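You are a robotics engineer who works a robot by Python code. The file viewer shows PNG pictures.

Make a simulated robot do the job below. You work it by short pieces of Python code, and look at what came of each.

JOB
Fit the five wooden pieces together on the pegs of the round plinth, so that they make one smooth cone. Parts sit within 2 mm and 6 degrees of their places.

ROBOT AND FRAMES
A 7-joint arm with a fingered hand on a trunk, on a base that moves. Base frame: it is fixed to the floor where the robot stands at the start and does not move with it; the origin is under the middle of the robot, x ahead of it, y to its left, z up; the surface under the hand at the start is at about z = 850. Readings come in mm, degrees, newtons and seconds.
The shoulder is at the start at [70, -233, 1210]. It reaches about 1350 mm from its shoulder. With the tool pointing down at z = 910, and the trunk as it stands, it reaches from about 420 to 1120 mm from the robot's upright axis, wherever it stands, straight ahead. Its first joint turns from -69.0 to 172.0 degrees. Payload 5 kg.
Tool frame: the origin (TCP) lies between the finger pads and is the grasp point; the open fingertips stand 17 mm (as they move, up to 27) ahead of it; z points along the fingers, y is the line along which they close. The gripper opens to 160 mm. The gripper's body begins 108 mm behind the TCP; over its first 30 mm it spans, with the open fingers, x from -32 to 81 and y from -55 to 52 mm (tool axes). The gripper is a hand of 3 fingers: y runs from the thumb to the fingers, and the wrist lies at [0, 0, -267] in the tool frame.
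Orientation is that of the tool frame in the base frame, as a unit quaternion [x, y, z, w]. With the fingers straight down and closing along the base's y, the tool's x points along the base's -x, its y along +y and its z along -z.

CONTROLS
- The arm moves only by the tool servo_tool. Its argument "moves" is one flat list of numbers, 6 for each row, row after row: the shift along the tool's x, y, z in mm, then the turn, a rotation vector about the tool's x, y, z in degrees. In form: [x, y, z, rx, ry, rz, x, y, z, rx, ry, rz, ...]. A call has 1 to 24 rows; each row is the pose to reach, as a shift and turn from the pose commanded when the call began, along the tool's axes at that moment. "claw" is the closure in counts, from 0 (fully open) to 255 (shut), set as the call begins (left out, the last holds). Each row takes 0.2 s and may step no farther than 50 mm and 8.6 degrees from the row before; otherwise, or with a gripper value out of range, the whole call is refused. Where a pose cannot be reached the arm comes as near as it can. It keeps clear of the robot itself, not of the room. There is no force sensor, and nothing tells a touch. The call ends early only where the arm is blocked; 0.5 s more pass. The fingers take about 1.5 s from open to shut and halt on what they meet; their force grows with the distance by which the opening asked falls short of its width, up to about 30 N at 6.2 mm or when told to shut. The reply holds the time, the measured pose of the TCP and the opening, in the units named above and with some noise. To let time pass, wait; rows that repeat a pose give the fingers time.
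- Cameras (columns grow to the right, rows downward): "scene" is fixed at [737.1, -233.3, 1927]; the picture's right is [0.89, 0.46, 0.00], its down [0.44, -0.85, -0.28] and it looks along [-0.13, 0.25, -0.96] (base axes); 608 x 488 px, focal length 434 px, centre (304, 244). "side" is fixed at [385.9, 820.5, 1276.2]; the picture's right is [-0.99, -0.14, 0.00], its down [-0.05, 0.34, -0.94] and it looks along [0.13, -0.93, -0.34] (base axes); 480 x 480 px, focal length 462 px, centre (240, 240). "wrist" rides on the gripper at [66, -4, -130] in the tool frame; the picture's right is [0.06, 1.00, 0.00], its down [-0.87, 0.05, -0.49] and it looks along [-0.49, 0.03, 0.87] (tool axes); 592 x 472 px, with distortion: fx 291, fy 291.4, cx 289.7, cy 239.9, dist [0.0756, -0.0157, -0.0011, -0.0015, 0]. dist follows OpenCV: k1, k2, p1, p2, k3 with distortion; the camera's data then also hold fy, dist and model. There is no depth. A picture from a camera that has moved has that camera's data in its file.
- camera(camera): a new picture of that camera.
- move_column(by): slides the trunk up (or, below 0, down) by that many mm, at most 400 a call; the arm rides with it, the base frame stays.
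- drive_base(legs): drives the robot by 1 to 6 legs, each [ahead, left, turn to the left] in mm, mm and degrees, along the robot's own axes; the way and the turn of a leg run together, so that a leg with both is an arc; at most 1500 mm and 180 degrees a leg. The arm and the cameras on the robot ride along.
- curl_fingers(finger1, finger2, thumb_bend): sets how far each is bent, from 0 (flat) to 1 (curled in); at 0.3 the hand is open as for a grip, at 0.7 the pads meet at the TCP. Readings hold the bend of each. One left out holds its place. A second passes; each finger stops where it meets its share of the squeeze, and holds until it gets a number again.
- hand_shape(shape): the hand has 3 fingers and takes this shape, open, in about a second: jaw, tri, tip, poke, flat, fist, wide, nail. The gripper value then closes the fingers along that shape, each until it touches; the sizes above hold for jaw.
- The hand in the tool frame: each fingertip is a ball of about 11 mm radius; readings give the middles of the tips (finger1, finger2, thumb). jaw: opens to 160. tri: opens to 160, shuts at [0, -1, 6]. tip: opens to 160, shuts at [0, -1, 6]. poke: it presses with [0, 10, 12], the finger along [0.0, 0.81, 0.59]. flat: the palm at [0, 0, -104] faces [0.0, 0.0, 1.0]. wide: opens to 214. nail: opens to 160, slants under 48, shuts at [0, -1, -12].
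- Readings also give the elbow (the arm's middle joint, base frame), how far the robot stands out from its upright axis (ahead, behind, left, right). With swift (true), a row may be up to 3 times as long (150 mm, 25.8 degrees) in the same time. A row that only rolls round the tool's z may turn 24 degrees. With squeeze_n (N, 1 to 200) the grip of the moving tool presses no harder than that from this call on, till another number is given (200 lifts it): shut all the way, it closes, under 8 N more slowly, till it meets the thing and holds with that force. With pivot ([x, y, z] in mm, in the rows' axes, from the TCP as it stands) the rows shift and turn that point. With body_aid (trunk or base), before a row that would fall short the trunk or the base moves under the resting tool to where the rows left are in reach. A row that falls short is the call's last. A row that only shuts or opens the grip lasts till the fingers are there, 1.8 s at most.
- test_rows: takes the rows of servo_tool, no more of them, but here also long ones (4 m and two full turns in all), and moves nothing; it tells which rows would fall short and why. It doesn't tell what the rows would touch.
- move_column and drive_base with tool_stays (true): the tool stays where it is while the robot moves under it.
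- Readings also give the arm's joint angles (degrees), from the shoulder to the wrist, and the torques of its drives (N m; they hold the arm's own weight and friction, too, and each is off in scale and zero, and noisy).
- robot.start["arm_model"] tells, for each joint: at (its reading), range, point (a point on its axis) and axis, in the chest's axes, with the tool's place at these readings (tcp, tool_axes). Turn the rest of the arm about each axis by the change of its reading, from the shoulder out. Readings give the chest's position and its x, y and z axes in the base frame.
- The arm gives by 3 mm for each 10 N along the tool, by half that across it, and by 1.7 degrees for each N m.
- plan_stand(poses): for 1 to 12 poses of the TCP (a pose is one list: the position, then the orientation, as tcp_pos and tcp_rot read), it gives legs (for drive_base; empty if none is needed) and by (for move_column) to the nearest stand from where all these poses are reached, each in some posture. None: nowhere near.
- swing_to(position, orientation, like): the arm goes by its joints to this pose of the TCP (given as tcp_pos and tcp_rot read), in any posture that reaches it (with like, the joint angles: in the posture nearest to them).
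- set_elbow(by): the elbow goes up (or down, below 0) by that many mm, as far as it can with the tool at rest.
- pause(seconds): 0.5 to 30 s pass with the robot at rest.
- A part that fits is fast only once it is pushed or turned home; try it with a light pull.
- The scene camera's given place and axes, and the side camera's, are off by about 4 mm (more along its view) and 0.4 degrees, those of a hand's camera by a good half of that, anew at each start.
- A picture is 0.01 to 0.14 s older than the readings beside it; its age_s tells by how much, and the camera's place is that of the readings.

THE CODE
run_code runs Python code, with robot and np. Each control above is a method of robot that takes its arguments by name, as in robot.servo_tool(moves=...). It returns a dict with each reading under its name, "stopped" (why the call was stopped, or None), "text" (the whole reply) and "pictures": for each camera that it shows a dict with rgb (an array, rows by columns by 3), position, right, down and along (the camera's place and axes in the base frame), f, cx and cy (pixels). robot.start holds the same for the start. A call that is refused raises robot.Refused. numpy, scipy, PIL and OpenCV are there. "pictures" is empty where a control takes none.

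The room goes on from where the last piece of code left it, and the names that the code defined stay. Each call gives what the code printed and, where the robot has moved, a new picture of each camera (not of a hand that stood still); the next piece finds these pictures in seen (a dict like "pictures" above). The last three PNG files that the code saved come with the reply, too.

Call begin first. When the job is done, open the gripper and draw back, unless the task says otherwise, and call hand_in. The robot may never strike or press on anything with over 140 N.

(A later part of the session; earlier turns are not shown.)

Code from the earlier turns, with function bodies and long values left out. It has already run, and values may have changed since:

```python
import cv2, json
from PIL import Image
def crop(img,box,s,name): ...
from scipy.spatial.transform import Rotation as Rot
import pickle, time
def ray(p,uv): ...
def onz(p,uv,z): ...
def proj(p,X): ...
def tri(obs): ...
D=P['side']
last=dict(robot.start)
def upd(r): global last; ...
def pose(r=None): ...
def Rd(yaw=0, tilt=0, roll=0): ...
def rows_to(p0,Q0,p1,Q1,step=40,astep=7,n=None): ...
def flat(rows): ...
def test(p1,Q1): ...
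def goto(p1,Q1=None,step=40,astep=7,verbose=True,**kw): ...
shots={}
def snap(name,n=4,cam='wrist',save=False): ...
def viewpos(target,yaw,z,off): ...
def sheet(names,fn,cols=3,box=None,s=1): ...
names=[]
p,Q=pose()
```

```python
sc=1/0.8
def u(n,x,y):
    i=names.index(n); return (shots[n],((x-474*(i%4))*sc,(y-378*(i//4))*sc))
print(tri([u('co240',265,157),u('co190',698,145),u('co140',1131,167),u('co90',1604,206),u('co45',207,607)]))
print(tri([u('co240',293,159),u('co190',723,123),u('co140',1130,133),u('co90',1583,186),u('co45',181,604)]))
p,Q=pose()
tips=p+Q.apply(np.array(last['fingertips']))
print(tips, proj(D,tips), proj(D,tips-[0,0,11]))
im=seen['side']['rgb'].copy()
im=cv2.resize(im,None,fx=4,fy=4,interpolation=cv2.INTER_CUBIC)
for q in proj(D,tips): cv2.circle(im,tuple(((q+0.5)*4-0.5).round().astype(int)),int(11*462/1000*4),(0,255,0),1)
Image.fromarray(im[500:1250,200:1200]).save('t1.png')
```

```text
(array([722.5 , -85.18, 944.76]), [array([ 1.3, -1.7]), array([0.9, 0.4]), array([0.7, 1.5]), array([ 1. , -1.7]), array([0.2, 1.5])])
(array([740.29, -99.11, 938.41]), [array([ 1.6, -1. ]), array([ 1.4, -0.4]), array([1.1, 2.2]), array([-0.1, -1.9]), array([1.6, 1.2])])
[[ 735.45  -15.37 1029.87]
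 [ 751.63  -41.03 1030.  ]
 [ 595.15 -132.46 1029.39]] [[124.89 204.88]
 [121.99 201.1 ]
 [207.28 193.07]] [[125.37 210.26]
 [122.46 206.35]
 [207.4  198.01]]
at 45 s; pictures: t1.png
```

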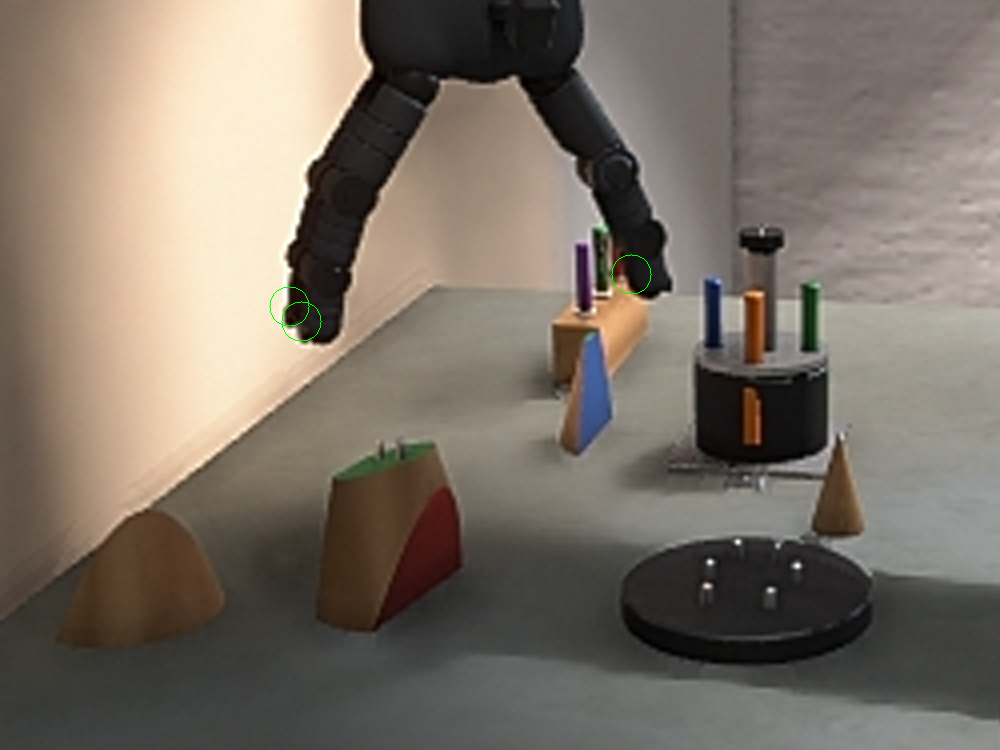

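```python
def camR(p): return Rot.from_matrix(np.c_[p['right'],p['down'],p['along']])
rel=[];relR=[]
for n,p in shots.items():
    if 'tcp' not in p: continue
    t=p['Q'].inv().apply(p['position']-p['tcp']); Rr=p['Q'].inv()*camR(p)
    rel.append(t);relR.append(Rr)
Rm=Rot.concatenate(relR).mean()
for n,t,Rr in zip([n for n in shots if 'tcp' in shots[n]],rel,relR):
    print(n,t,(Rr*Rm.inv()).as_rotvec(degrees=True))
print(np.mean(rel,0),np.std(rel,0),Rm.as_matrix())
pickle.dump(shots,open('shots.pkl','wb'))
def zoom(n,box,s,fn=None,pts=None,lines=None,gain=1.0):
    p=shots[n] if isinstance(n,str) else n
    x0,y0,x1,y1=box
    M=np.array([[s,0,-(x0-0.5)*s-0.5],[0,s,-(y0-0.5)*s-0.5]])
    im=cv2.warpAffine(p['rgb'],M,((x1-x0)*s,(y1-y0)*s),flags=cv2.INTER_CUBIC)
    if gain!=1: im=(255*(im/255.)**(1/gain)).astype(np.uint8)
    f=lambda q:(np.array(q).reshape(-1,2)@M[:,:2].T+M[:,2])
    if pts is not None:
        for q in f(pts): cv2.circle(im,tuple((q*16).round().astype(int)),24,(255,0,255),-1,cv2.LINE_AA,4)
    if lines is not None:
        for L in lines:
            if len(L)>1: cv2.polylines(im,[(f(L)*16).round().astype(np.int32)],False,(0,255,255),1,cv2.LINE_AA,4)
    if fn: Image.fromarray(im).save(fn)
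    return im
zoom('co45',(330,0,580,180),6,'z1.png',gain=1.5)
zoom('co140',(170,80,320,240),7,'z2.png',gain=1.3)
```

```text
p0 [  66.29   -4.87 -129.91] [ 0.09  0.16 -0.14]
pl-55 [  63.67   -4.39 -127.65] [ 0.1   0.02 -0.06]
pl0 [  64.46   -4.24 -127.83] [ 0.06 -0.06  0.11]
pl60 [  65.07   -5.26 -128.61] [ 0.03 -0.06 -0.06]
pl120 [  67.29   -4.62 -129.86] [-0.01  0.06 -0.04]
pl180 [  65.52   -4.33 -128.22] [ 0.01 -0.05  0.  ]
pl240 [  66.19   -2.2  -127.8 ] [-0.03  0.03  0.18]
co240 [  65.59   -2.92 -128.61] [-0.03  0.    0.02]
co190 [  66.35   -4.14 -127.95] [-0.11 -0.12 -0.09]
co140 [  66.24   -5.43 -127.23] [-0.07  0.12  0.05]
co90 [  65.64   -5.51 -128.83] [-0.08 -0.06 -0.2 ]
co45 [  66.53   -4.4  -129.3 ] [0.14 0.   0.11]
co-5 [  66.03   -3.36 -128.07] [-0.08 -0.07  0.15]
co-55 [  65.7    -3.34 -128.68] [-0.03  0.02 -0.04]
[  65.76   -4.22 -128.47] [0.87 0.93 0.78] [[ 0.06 -0.87 -0.49]
 [ 1.    0.06  0.03]
 [ 0.   -0.49  0.87]]
at 45 s; pictures: z1.png, z2.png
```

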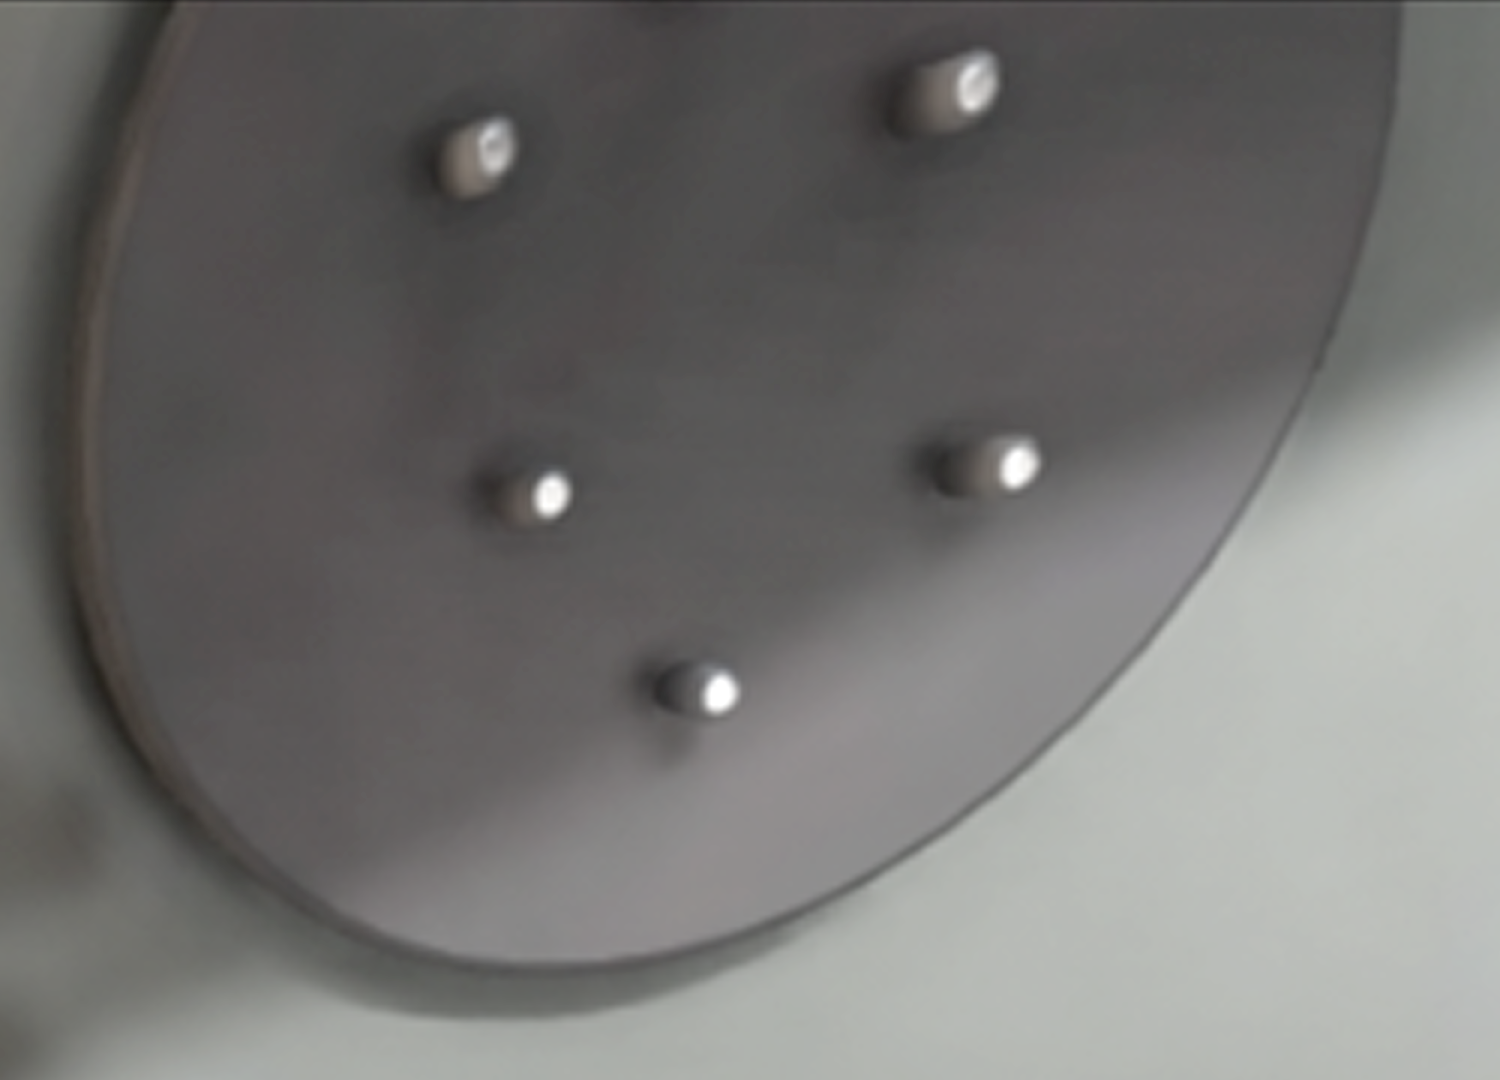

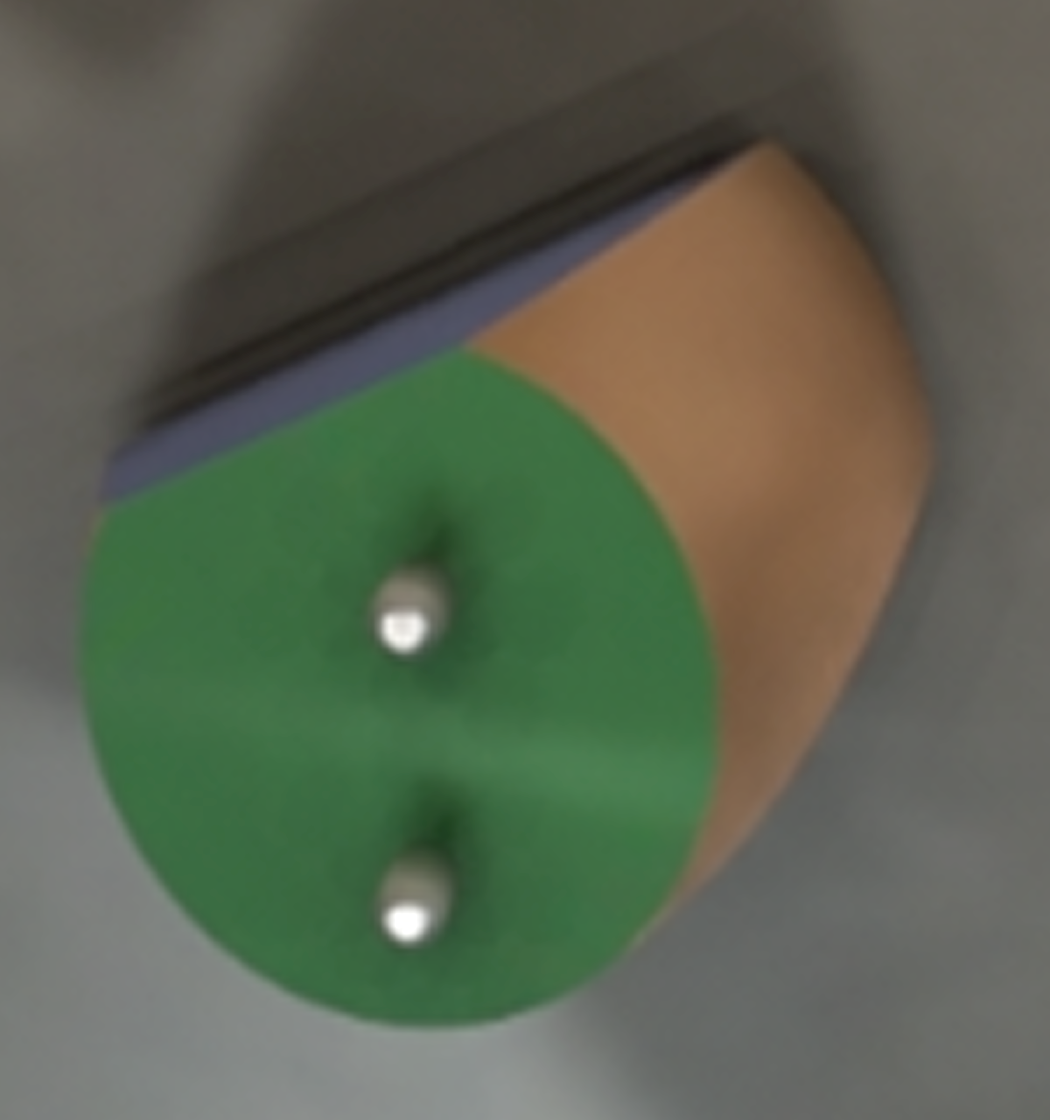

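```python
names=[]
for yaw,pos in [(-55,(800,10,1000)),(0,(815,-37,985)),(50,(805,-90,1000)),(90,(800,-90,1000))]:
    if yaw==-55: goto([pos[0],pos[1],1035],Rd(yaw),verbose=False)
    r=goto(pos,Rd(yaw))
    if r.get('stopped'): break
    snap(f're{yaw}'); names.append(f're{yaw}')
goto([760,-60,1040],Rd(90),verbose=False)
print(test([520,200,1040],Rd(90)))
sheet(names,'s3.png',cols=2,s=1.2)
```

```text
at [801.7   8.2 997.8] err [ 1.7 -1.8 -2.2] rot err [0.15 0.05 0.23] j [118.9, 14.6, -116.3, 92.3, -70.5, 26.9, 130.7] w 159.9
at [814.7 -36.7 986.1] err [-0.3  0.3  1.1] rot err [ 0.   -0.11 -0.11] j [123.2, 15.4, -125.8, 93.8, -62.0, 29.8, 75.9] w 159.9
at [ 806.1  -88.9 1000.4] err [1.1 1.1 0.4] rot err [ 0.05 -0.1   0.16] j [125.6, 19.8, -127.6, 97.0, -62.2, 29.9, 23.3] w 159.9
at [ 799.1  -90.6 1000.5] err [-0.9 -0.6  0.5] rot err [-0.08  0.08 -0.08] j [125.2, 20.6, -126.3, 97.9, -63.4, 29.1, -16.3] w 159.9
every row is in reach
fingertips at the last pose, as now bent (base frame): [[429.0, 186.0, 1033.0], [429.0, 216.0, 1033.0], [611.0, 201.0, 1034.0]]
at 56 s; pictures: scene, wrist, side, s3.png
```

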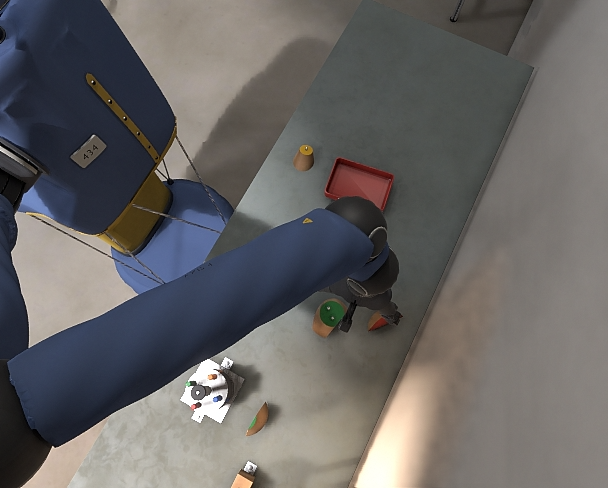

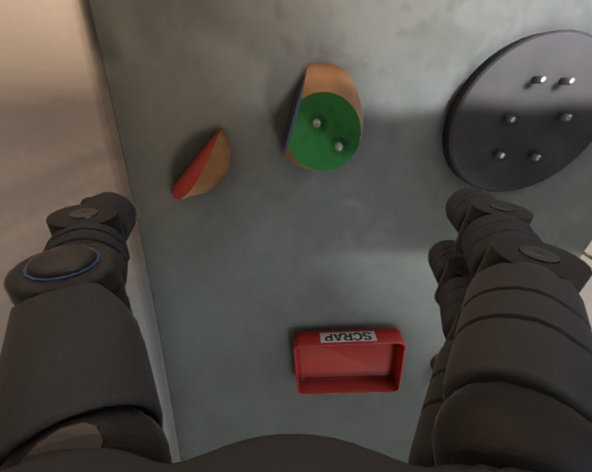

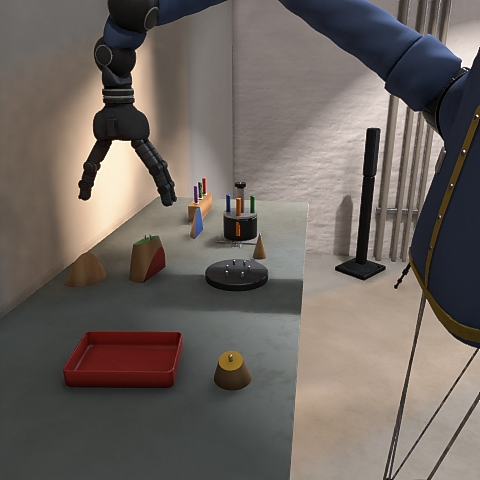

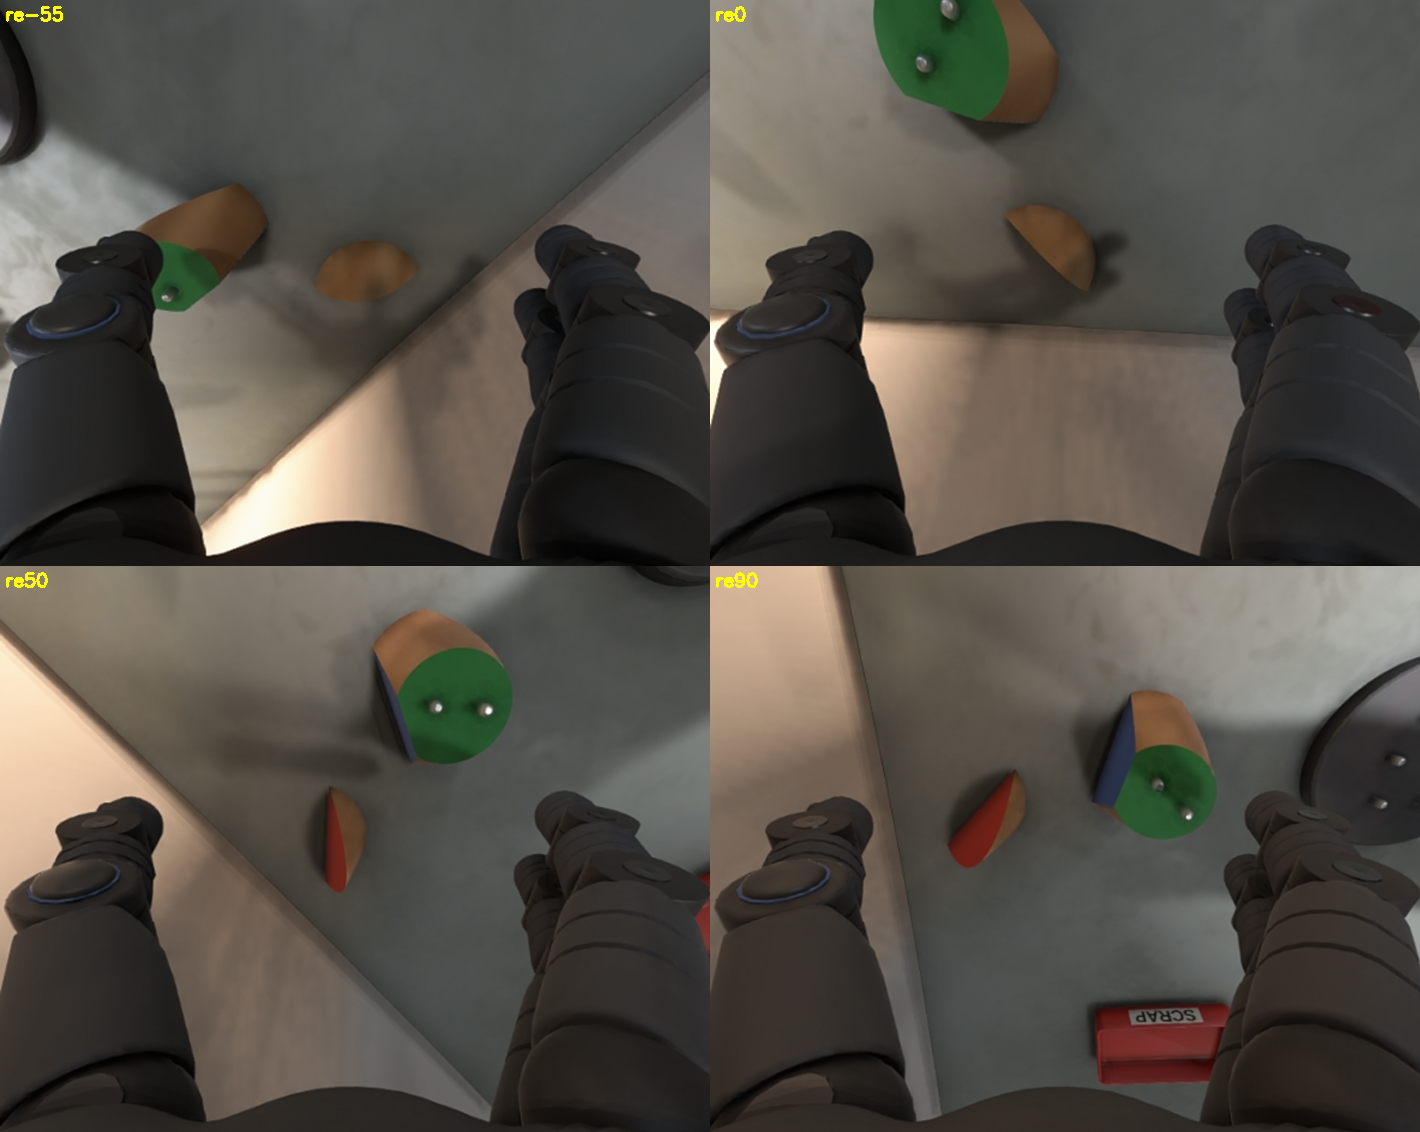

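```python
names=[]
goto([520,200,1040],Rd(90),verbose=False)
for yaw in [200,150,90,30,-30]:
    pos=viewpos([483,262],yaw,960,35)
    t=test(pos,Rd(yaw))
    if not t.startswith('every'): print(yaw,t[:300]); continue
    r=goto(pos,Rd(yaw))
    if r.get('stopped'): break
    snap(f'mi{yaw}'); names.append(f'mi{yaw}')
p,Q=pose(); goto(p+[0,0,70],Q)
sheet(names,'s4.png',cols=3,box=(200,130,380,310),s=3)
```

```text
at [516.6 274.6 959.9] err [ 0.71  0.63 -0.1 ] rot err [-0.36  0.05 -0.19] j [131.1, -10.8, -114.8, 109.3, -46.1, 28.0, -77.8] w 159.9
at [510.8 244.  960.8] err [-2.51 -0.5   0.8 ] rot err [ 0.22 -0.06  0.34] j [126.5, -5.9, -110.5, 112.7, -53.5, 24.2, -30.4] w 159.9
at [484.4 224.9 960.1] err [ 1.4 -2.1  0.1] rot err [ 0.08 -0.08 -0.16] j [121.6, -3.1, -104.3, 116.8, -61.4, 20.8, 31.4] w 159.9
at [452.5 245.7 959.1] err [-0.19  1.2  -0.9 ] rot err [ 0.03 -0.11  0.13] j [117.5, -5.1, -99.0, 117.2, -67.1, 18.9, 93.9] w 159.9
at [453.7 280.6 960.6] err [1.01 1.1  0.6 ] rot err [-0.16  0.28 -0.13] j [116.2, -8.3, -97.5, 112.8, -69.4, 19.6, 153.0] w 159.9
at [ 453.7  278.6 1032.3] err [-0.3 -1.7  1.9] rot err [0. 0. 0.] j [120.6, -6.5, -93.2, 111.8, -71.7, 25.5, 151.7] w 159.9
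at 75 s; pictures: scene, wrist, side, s4.png
```

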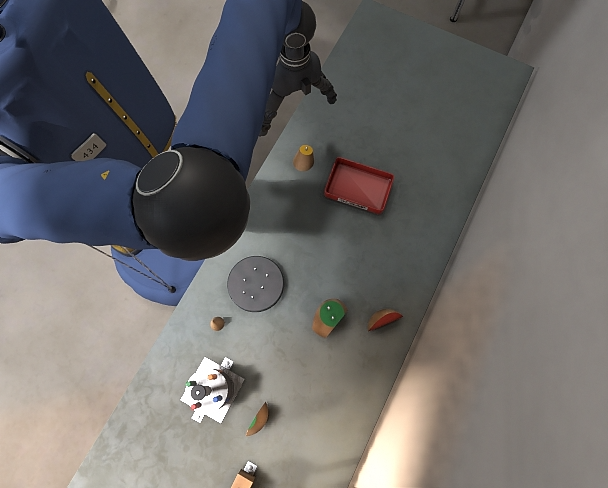

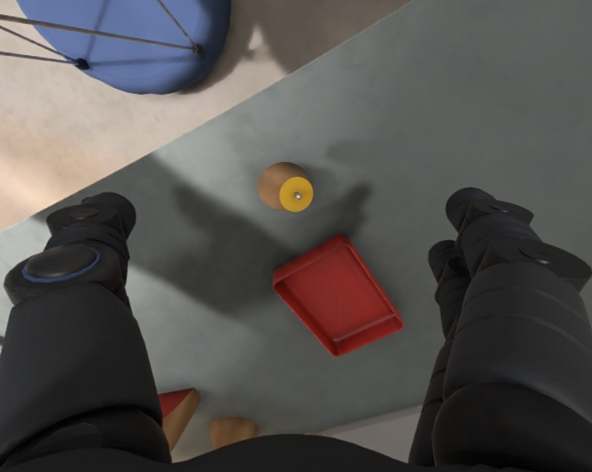

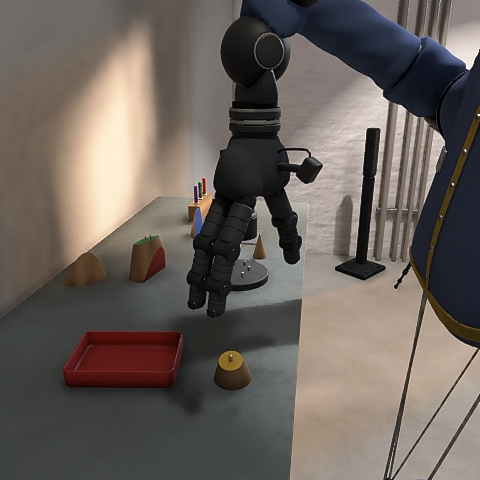

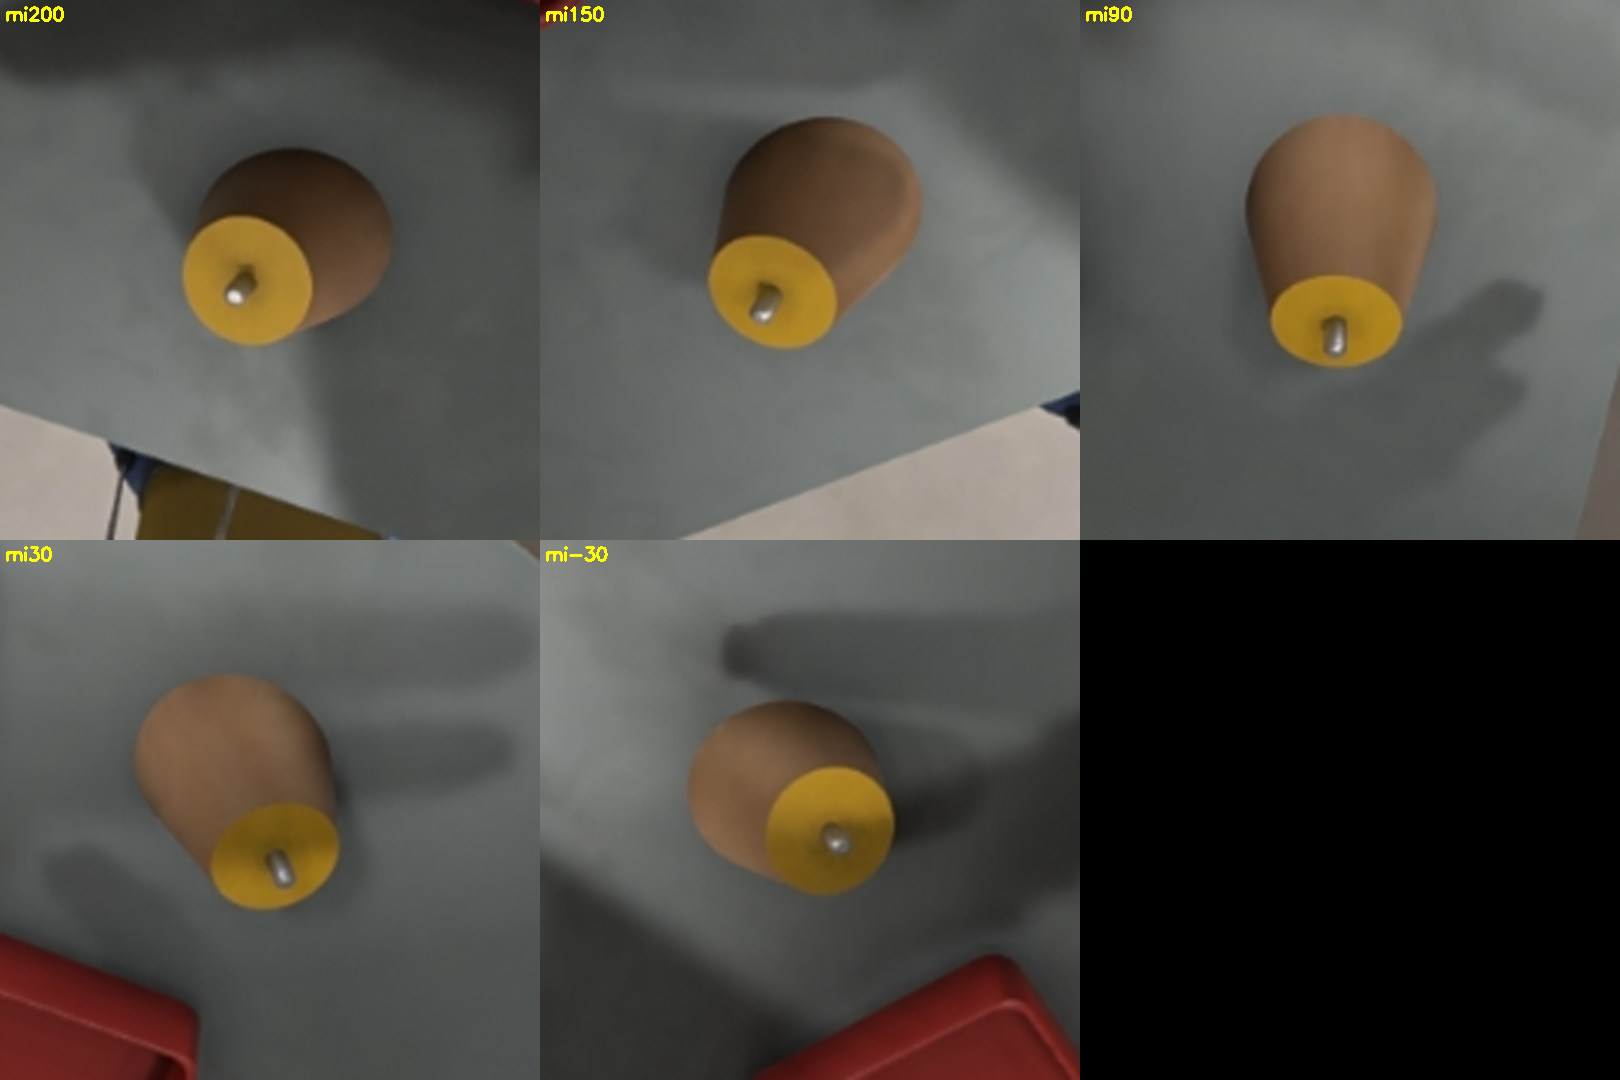

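```python
names=[]
goto([600,0,1060],Rd(-30),verbose=False)
goto([690,-300,1060],Rd(-55),verbose=False)
for yaw in [-55,0,60,120,180,240]:
    pos=viewpos([693,-377],yaw,1050,60)
    t=test(pos,Rd(yaw))
    if not t.startswith('every'): print(yaw,t[:300]); continue
    r=goto(pos,Rd(yaw))
    if r.get('stopped'): break
    snap(f'bl{yaw}'); names.append(f'bl{yaw}')
sheet(names,'s5.png',cols=3,box=(150,80,450,380),s=2)
```

```text
at [ 657.7 -328.5 1051.3] err [-0.89 -0.65  1.3 ] rot err [-0.15  0.21 -0.03] j [137.6, 47.8, -129.1, 118.0, -75.3, 25.8, 117.8] w 159.9
at [ 631.8 -375.7 1049. ] err [-1.2  1.3 -1. ] rot err [ 0.23 -0.23  0.34] j [142.4, 52.4, -134.2, 120.3, -75.6, 25.0, 58.9] w 159.9
at [ 662.8 -430.2 1050.2] err [-0.2  -1.24  0.2 ] rot err [-0.51 -0.03  0.16] j [145.1, 51.6, -141.2, 113.9, -74.6, 25.9, -9.1] w 159.9
at [ 724.  -427.3 1050.8] err [1.   1.66 0.8 ] rot err [-0.04  0.16 -0.  ] j [141.1, 46.6, -141.5, 105.5, -71.8, 28.2, -71.9] w 159.9
at [ 754.5 -377.7 1049.2] err [ 1.5 -0.7 -0.8] rot err [ 0.34 -0.   -0.11] j [136.8, 42.8, -137.0, 103.1, -71.1, 28.8, -128.5] w 159.9
240 would fall short: row 5 (row 5: joint 3, 7 at its end (1 is at the shoulder); short by 4.0 mm and 7.0 degrees; the last pose is in reach with the trunk moved by -100.0 mm; with body_aid the robot looks for a place from which the rows are in reach)
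fingertips at the last pose, as now bent (base frame
at 93 s; pictures: scene, wrist, side, s5.png
```

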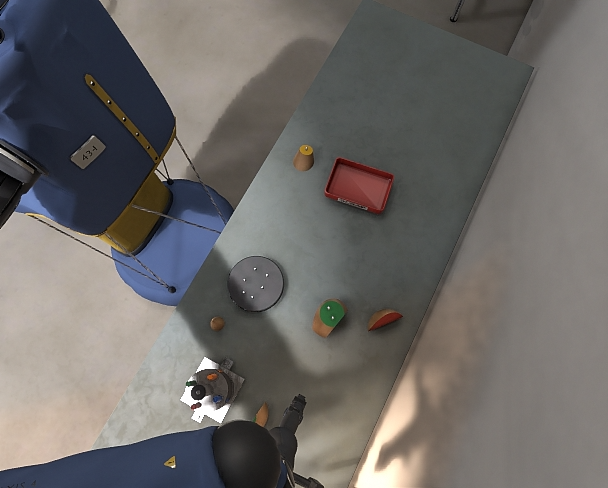

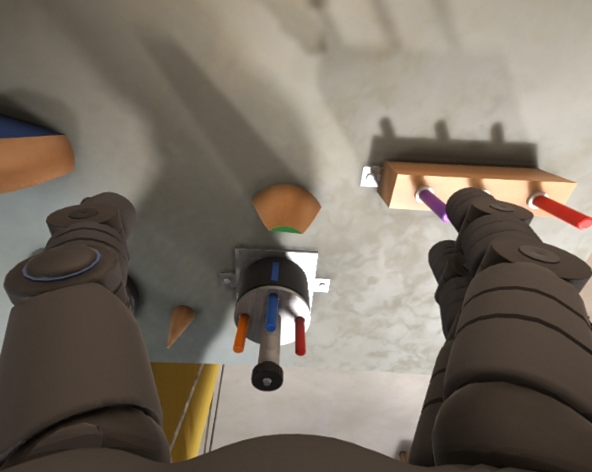

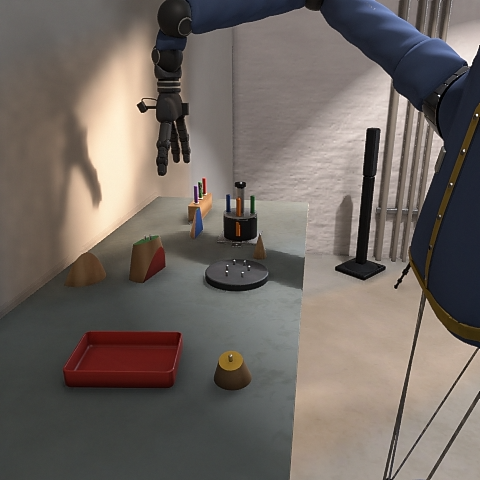

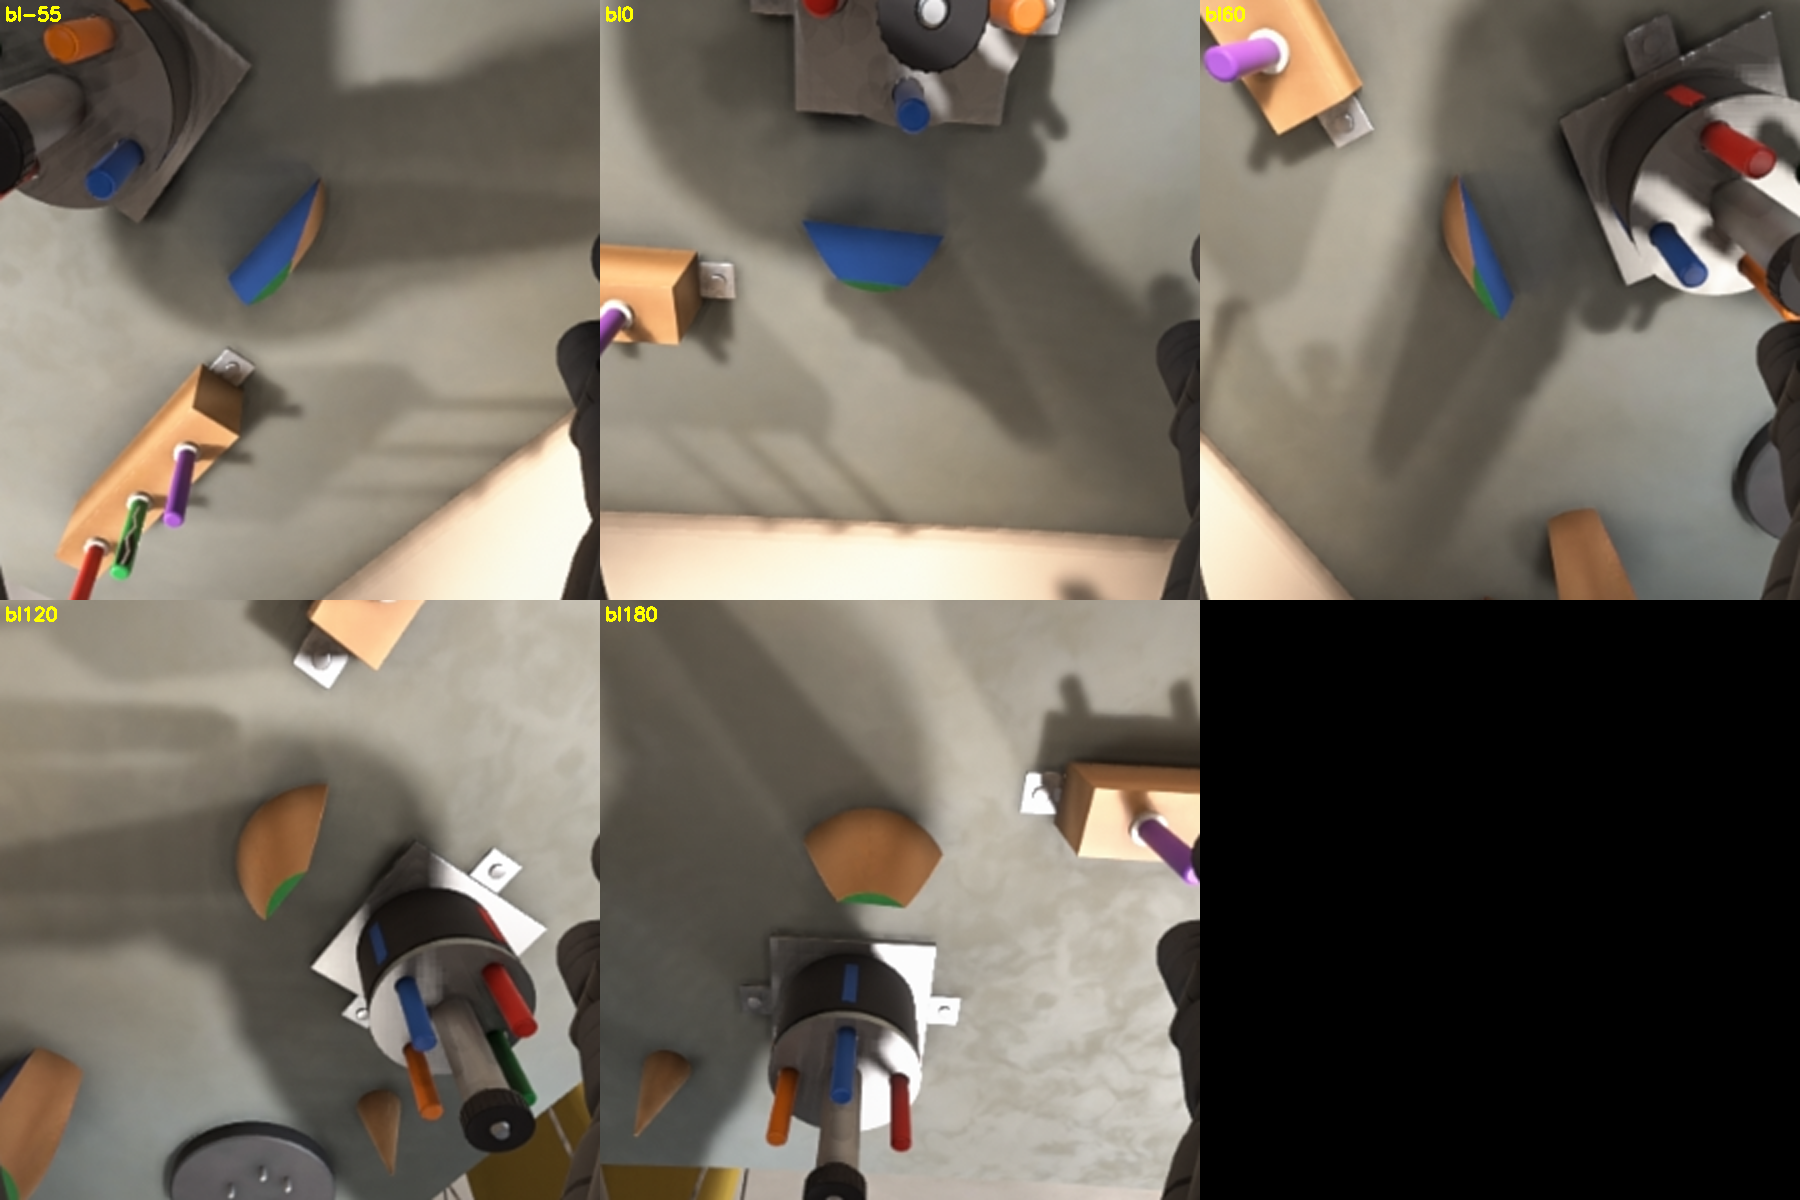

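```python
pickle.dump(shots,open('shots.pkl','wb'))
def zz(n,box,s,x,y): return (shots[n],(box[0]+(x+0.5)/s-0.5,box[1]+(y+0.5)/s-0.5))
b=(170,80,320,240)
print('core base corners',onz(shots['co140'],[zz('co140',b,7,*q)[1] for q in [(770,143),(108,460),(935,440)]],850))
print('core red corners',onz(shots['co-55'],[(288,236),(366,178)],850))
def ub(n,x,y):
    i=['bl-55','bl0','bl60','bl120','bl180'].index(n); return zz(n,(150,80),2,x-600*(i%3),y-600*(i//3))
print('blue base +y',tri([ub('bl-55',319,179),ub('bl0',943,237),ub('bl120',238,860)][:2]+[ub('bl180',806,838)]))
print('blue base -y',tri([ub('bl-55',229,279),ub('bl0',803,222),ub('bl60',1459,177),ub('bl120',328,785),ub('bl180',942,854)]))
print('blue top +y',tri([ub('bl-55',291,266),ub('bl0',908,286),ub('bl60',1501,318),ub('bl120',266,919),ub('bl180',837,901)]))
print('blue top -y',tri([ub('bl-55',249,304),ub('bl0',839,281),ub('bl60',1476,267),ub('bl120',306,872),ub('bl180',906,907)]))
def ur(n,x,y):
    i=['re-55','re0','re50','re90'].index(n); return zz(n,(0,0),1.2,x-710*(i%2),y-566*(i//2))
print('red a',tri([ur('re-55',315,283),ur('re0',1005,216),ur('re50',331,787),ur('re90',1015,770)]))
print('red b',tri([ur('re-55',418,267),ur('re0',1088,290),ur('re90',948,846)]))
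print('green-blue r',tri([zz('co140',b,7,465,347),ur('re0',904,94),ur('re90',1134,756)]))
print('green-blue l',tri([zz('co140',b,7,103,512),ur('re0',980,119),ur('re90',1114,808)]))
print('tip apex',tri([(shots['p0'],(76,66)),(shots['pl240'],(305,349)),(shots['pl0'],(102,153)),(shots['pl120'],(470,107))]))
def um(n,x,y):
    i=['mi200','mi150','mi90','mi30','mi-30'].index(n); return zz(n,(200,130),3,x-540*(i%3),y-540*(i//3))
print('mid peg',tri([um('mi200',235,296),um('mi150',761,314),um('mi90',1336,349),um('mi30',285,880),um('mi-30',840,844)]))
print('mid top c',tri([um('mi200',247,280),um('mi150',772,292),um('mi90',1336,321),um('mi30',275,856),um('mi-30',830,830)]))
pg0=onz(shots['p0'],np.array([(579,201),(503,237),(503,301),(580,334),(659,327),(673,236)])/2-0.25,874); print(pg0)
print(tri([(shots['p0'],(289,100)),(shots['pl180'],(287,243)),(shots['pl240'],(256,227))]))
```

```text
core base corners [[ 747.24 -136.93  850.  ]
 [ 766.14  -53.21  850.  ]
 [ 711.07 -134.    850.  ]]
core red corners [[ 714.51 -134.69  850.  ]
 [ 732.28  -45.52  850.  ]]
blue base +y (array([ 690.56, -335.15,  855.64]), [array([ 0.2, -0.6]), array([-0.5,  0.3]), array([0.1, 0.2])])
blue base -y (array([ 686.01, -416.43,  857.12]), [array([-0.7, -0.6]), array([-0.2,  0.3]), array([-1.1, -1.7]), array([-1.8,  1.9]), array([0.4, 0.1])])
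blue top +y (array([ 688.47, -359.96,  928.6 ]), [array([-0.5, -2.7]), array([-1.5,  0.8]), array([-0.8,  0.1]), array([-1.2,  1.6]), array([1.7, 0.1])])
blue top -y (array([ 686.85, -391.42,  928.08]), [array([-1. ,  0.4]), array([-0.1, -0.4]), array([-1.1, -1.8]), array([-1.9,  1.7]), array([-0.6,  0. ])])
red a (array([833.35, -76.11, 855.45]), [array([0.9, 1.7]), array([ 1.2, -2.3]), array([-0.3,  0.4]), array([ 0.2, -0.5])])
red b (array([891.64,  -6.9 , 859.74]), [array([0.8, 1.9]), array([ 1.3, -2. ]), array([-0.2, -0.3])])
green-blue r (array([ 756.3 , -111.45,  927.93]), [array([-7.2, -2.5]), array([ 0.6, -2.9]), array([ 3.4, -4.1])])
green-blue l (array([763.61, -78.25, 925.95]), [array([-6.1, -2.1]), array([ 0.5, -3.3]), array([ 1.9, -2.7])])
tip apex (array([ 502.12, -225.67,  915.53]), [array([-0. , -2.1]), array([0.4, 0.4]), array([-2.7, -0.3]), array([-3.8,  1.1])])
mid peg (array([485.73, 270.57, 900.27]), [array([-0.3, -0. ]), array([-0.5,  0.8]), array([-0.5, -0.4]), array([-0.8,  0.5]), array([-0.6, -0.8])])
mid top c (array([485.93, 267.94, 890.37]), [array([-0.6,  0.3]), array([-0.6,  0.3]), array([-0.3, -0.6]), array([-0.6,  0.5]), array([-0.6, -0.5])])
[[ 513.07 -107.53  874.  ]
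 [ 526.77 -135.04  874.  ]
 [ 549.75 -135.23  874.  ]
 [ 560.61 -104.18  874.  ]
 [ 555.85  -72.58  874.  ]
 [ 522.39  -71.89  874.  ]]
(array([ 512.41, -107.76,  880.42]), [array([-0.1, -0.1]), array([-0.1, -0. ]), array([0.1, 0.1])])
at 93 s; pictures: none, as the robot has not moved
```

```python
from scipy.optimize import least_squares
from scipy.ndimage import map_coordinates, gaussian_filter, gaussian_filter1d
G=dict(R=50.,H=180.,db=28.,sb=0.,pr=180.,dr=18.,sr=0.278,pg=0.,zg=81.,sg=0.33,zy=120.)
def planes(G):
    # each plane: (n,d) with n.x<=d the core side / lower side
    a=np.radians(G['pr']);g=np.radians(G['pg'])
    return dict(base=(np.array([0,0,-1.]),0.),
      blue=(np.array([1,0,G['sb']]),G['db']),
      red=(np.array([np.cos(a),np.sin(a),-G['sr']]),G['dr']),
      green=(np.array([G['sg']*np.cos(g),G['sg']*np.sin(g),1.]),G['zg']),
      yel=(np.array([0,0,1.]),G['zy']))
PIECES=dict(core=[('base',1),('blue',1),('red',1),('green',1)],red=[('base',1),('red',-1)],
  blue=[('base',1),('blue',-1),('green',1)],mid=[('green',-1),('yel',1)],tip=[('yel',-1)])
def conept(G,th,z):
    r=G['R']*(1-z/G['H']); return np.c_[r*np.cos(th),r*np.sin(th),z*np.ones_like(th)]
def evalc(G,kind,a,b,t):
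    PLN=planes(G)
    if kind=='cp':
        n,d=PLN[a]; c=n[0]*np.cos(t)+n[1]*np.sin(t)
        if a in('blue',): # parametrise by y for a vertical plane
            y=t*10; 
            z=np.full_like(y,40.)
            for _ in range(6):
                x=(d-n[2]*z)/n[0]; z=G['H']*(1-np.hypot(x,y)/G['R'])
            return np.c_[x,y,z]
        z=(d-c*G['R'])/(n[2]-c*G['R']/G['H']+1e-12); return conept(G,t,z)
    if kind=='pp':
        n1,d1=PLN[a];n2,d2=PLN[b];v=np.cross(n1,n2);v=v/(np.linalg.norm(v)+1e-12)
        x0=np.linalg.lstsq(np.array([n1,n2,v]),[d1,d2,0],rcond=None)[0]; return x0+t[:,None]*v
    if kind=='sil':
        return conept(G,np.full_like(t,a),t)
def inside(G,piece,X,skip,cone=False,m=0.0):
    PLN=planes(G);ok=(X[:,2]<G['H']-1)&(X[:,2]>-1)
    for k,s in PIECES[piece]:
        if k in skip: continue
        n,d=PLN[k]; ok&=s*(X@n-d)<=-m
    if cone: ok&=np.hypot(X[:,0],X[:,1])<=G['R']*(1-X[:,2]/G['H'])-m
    return ok
def curves(G,piece,cam,ds=2.0,m=0.0,allv=False):
    # cam in piece frame -> list of (kind,a,b,t)
    PLN=planes(G);out=[];sl=G['R']/G['H']
    front={k:s*(cam@PLN[k][0]-PLN[k][1])/np.linalg.norm(PLN[k][0])/np.linalg.norm(cam-[0,0,50]) for k,s in PIECES[piece]}
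    def cf(X):
        th=np.arctan2(X[:,1],X[:,0]);n=np.c_[np.cos(th),np.sin(th),np.full_like(th,sl)]
        return ((cam-X)*n).sum(1)/np.linalg.norm(cam-X,axis=1)
    def thin(t,X):
        if len(t)<2: return t
        s=np.r_[0,np.cumsum(np.minimum(np.linalg.norm(np.diff(X,axis=0),axis=1),ds))]
        return t[np.unique(np.floor(s/ds),return_index=True)[1]]
    for k,s in PIECES[piece]:
        t=np.linspace(-6,6,1500) if k=='blue' else np.linspace(0,2*np.pi,1500)
        X=evalc(G,'cp',k,None,t); ok=inside(G,piece,X,[k],m=m)
        if not allv: ok&=(cf(X)>0)|(front[k]>0)
        if m>0 and 0<front[k]<0.06: ok&=False
        if ok.any(): out.append(('cp',k,None,thin(t[ok],X[ok])))
    ks=[k for k,s in PIECES[piece]]
    for i in range(len(ks)):
        for j in range(i):
            a,b=ks[i],ks[j]
            if np.linalg.norm(np.cross(PLN[a][0],PLN[b][0]))<1e-3: continue
            if not allv and front[a]<=0 and front[b]<=0: continue
            if m>0 and (0<front[a]<0.06 or 0<front[b]<0.06): continue
            t=np.arange(-60,60,ds);X=evalc(G,'pp',a,b,t);ok=inside(G,piece,X,[a,b],True,m)
            if ok.any(): out.append(('pp',a,b,t[ok]))
    rho=np.hypot(cam[0],cam[1]);c=sl*(G['H']-cam[2])/max(rho,1e-6)
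    if abs(c)<1:
        for sg in(1,-1):
            th=np.arctan2(cam[1],cam[0])+sg*np.arccos(c);t=np.arange(0,G['H'],ds)
            ok=inside(G,piece,evalc(G,'sil',th,None,t),[],m=m)
            if ok.any(): out.append(('sil',th,None,t[ok]))
    return out
def T_table(G,piece,x,y,yaw,zt):
    Rz=Rot.from_euler('z',yaw,degrees=True)
    if piece=='mid':
        n,d=planes(G)['green'];n=n/np.linalg.norm(n);ax=np.cross(n,[0,0,1]);rv=ax/np.linalg.norm(ax)*np.arccos(n[2])
        Rr=Rz*Rot.from_rotvec(rv); return Rr,np.array([x,y,zt])-Rr.apply([0,0,G['zg']])
    if piece=='tip': return Rz,np.array([x,y,zt-G['zy']])
    return Rz,np.array([x,y,zt])
def lines_for(p,G,piece,T,allv=False):
    Rr,t=T;cam=Rr.inv().apply(p['position']-t);L=[]
    for kind,a,b,tt in curves(G,piece,cam,1.0,allv=allv):
        X=evalc(G,kind,a,b,tt)
        br=np.where(np.linalg.norm(np.diff(X,axis=0),axis=1)>3)[0]+1
        for Y in np.split(X,br): L.append(proj(p,Rr.apply(Y)+t))
    return L
def panel(p,L,size=450,pts=None,gain=1.3,pad=12,label=''):
    A=np.vstack(L);c=(A.min(0)+A.max(0))/2;h=int(np.ceil((A.max(0)-A.min(0)).max()/2+pad))
    s=size/(2*h);M=np.array([[s,0,size/2-c[0]*s],[0,s,size/2-c[1]*s]])
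    im=cv2.warpAffine(p['rgb'],M,(size,size),flags=cv2.INTER_CUBIC)
    im=(255*(im/255.)**(1/gain)).astype(np.uint8)
    f=lambda q:(np.array(q).reshape(-1,2)@M[:,:2].T+M[:,2])
    for l in L:
        if len(l)>1: cv2.polylines(im,[(f(l)*16).round().astype(np.int32)],False,(0,255,255),1,cv2.LINE_AA,4)
    if pts is not None and len(pts):
        for q in f(pts): cv2.circle(im,tuple(int(v) for v in (q*16).round()),20,(255,0,255),-1,cv2.LINE_AA,4)
    cv2.putText(im,label,(5,20),0,0.6,(255,255,0),2)
    return im
_cnt=[0]
def grid(ims,cols=4,fn=None):
    ims=list(ims)
    while len(ims)%cols: ims.append(np.zeros_like(ims[0]))
    _cnt[0]+=1
    Image.fromarray(np.vstack([np.hstack(ims[i:i+cols]) for i in range(0,len(ims),cols)])).save(fn or f'g{_cnt[0]}.png')
zt=856.
O=dict(core=[731,-91,-12.7],core0=[676.5,-95.7,-12.7],red=[0,0,0],blue=[660,-374.2,-3.2],mid=[485.7,259,90],tip=[502,-226,0])
a=np.arctan2(69.2,58.3)+np.pi/2  # outward direction of red
O['red']=[862.5-18*np.cos(a),-41.5-18*np.sin(a),np.degrees(a)-180]
views=dict(core=['co240','co190','co140','co90','co45','co-5','co-55','re50','re90'],core0=['p0','pl0','pl120','pl240'],red=['re-55','re0','re50','re90'],
 blue=['bl-55','bl0','bl60','bl120','bl180'],mid=['mi200','mi150','mi90','mi30','mi-30'],tip=['p0','pl-55','pl0','pl120','pl180','pl240'])
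pc=lambda o:o.rstrip('0')
ims=[panel(shots[n],lines_for(shots[n],G,pc(o),T_table(G,pc(o),*O[o],zt)),300,label=n) for o in views for n in views[o]]
grid(ims,7)
```

```text
at 93 s; pictures: none, as the robot has not moved
```

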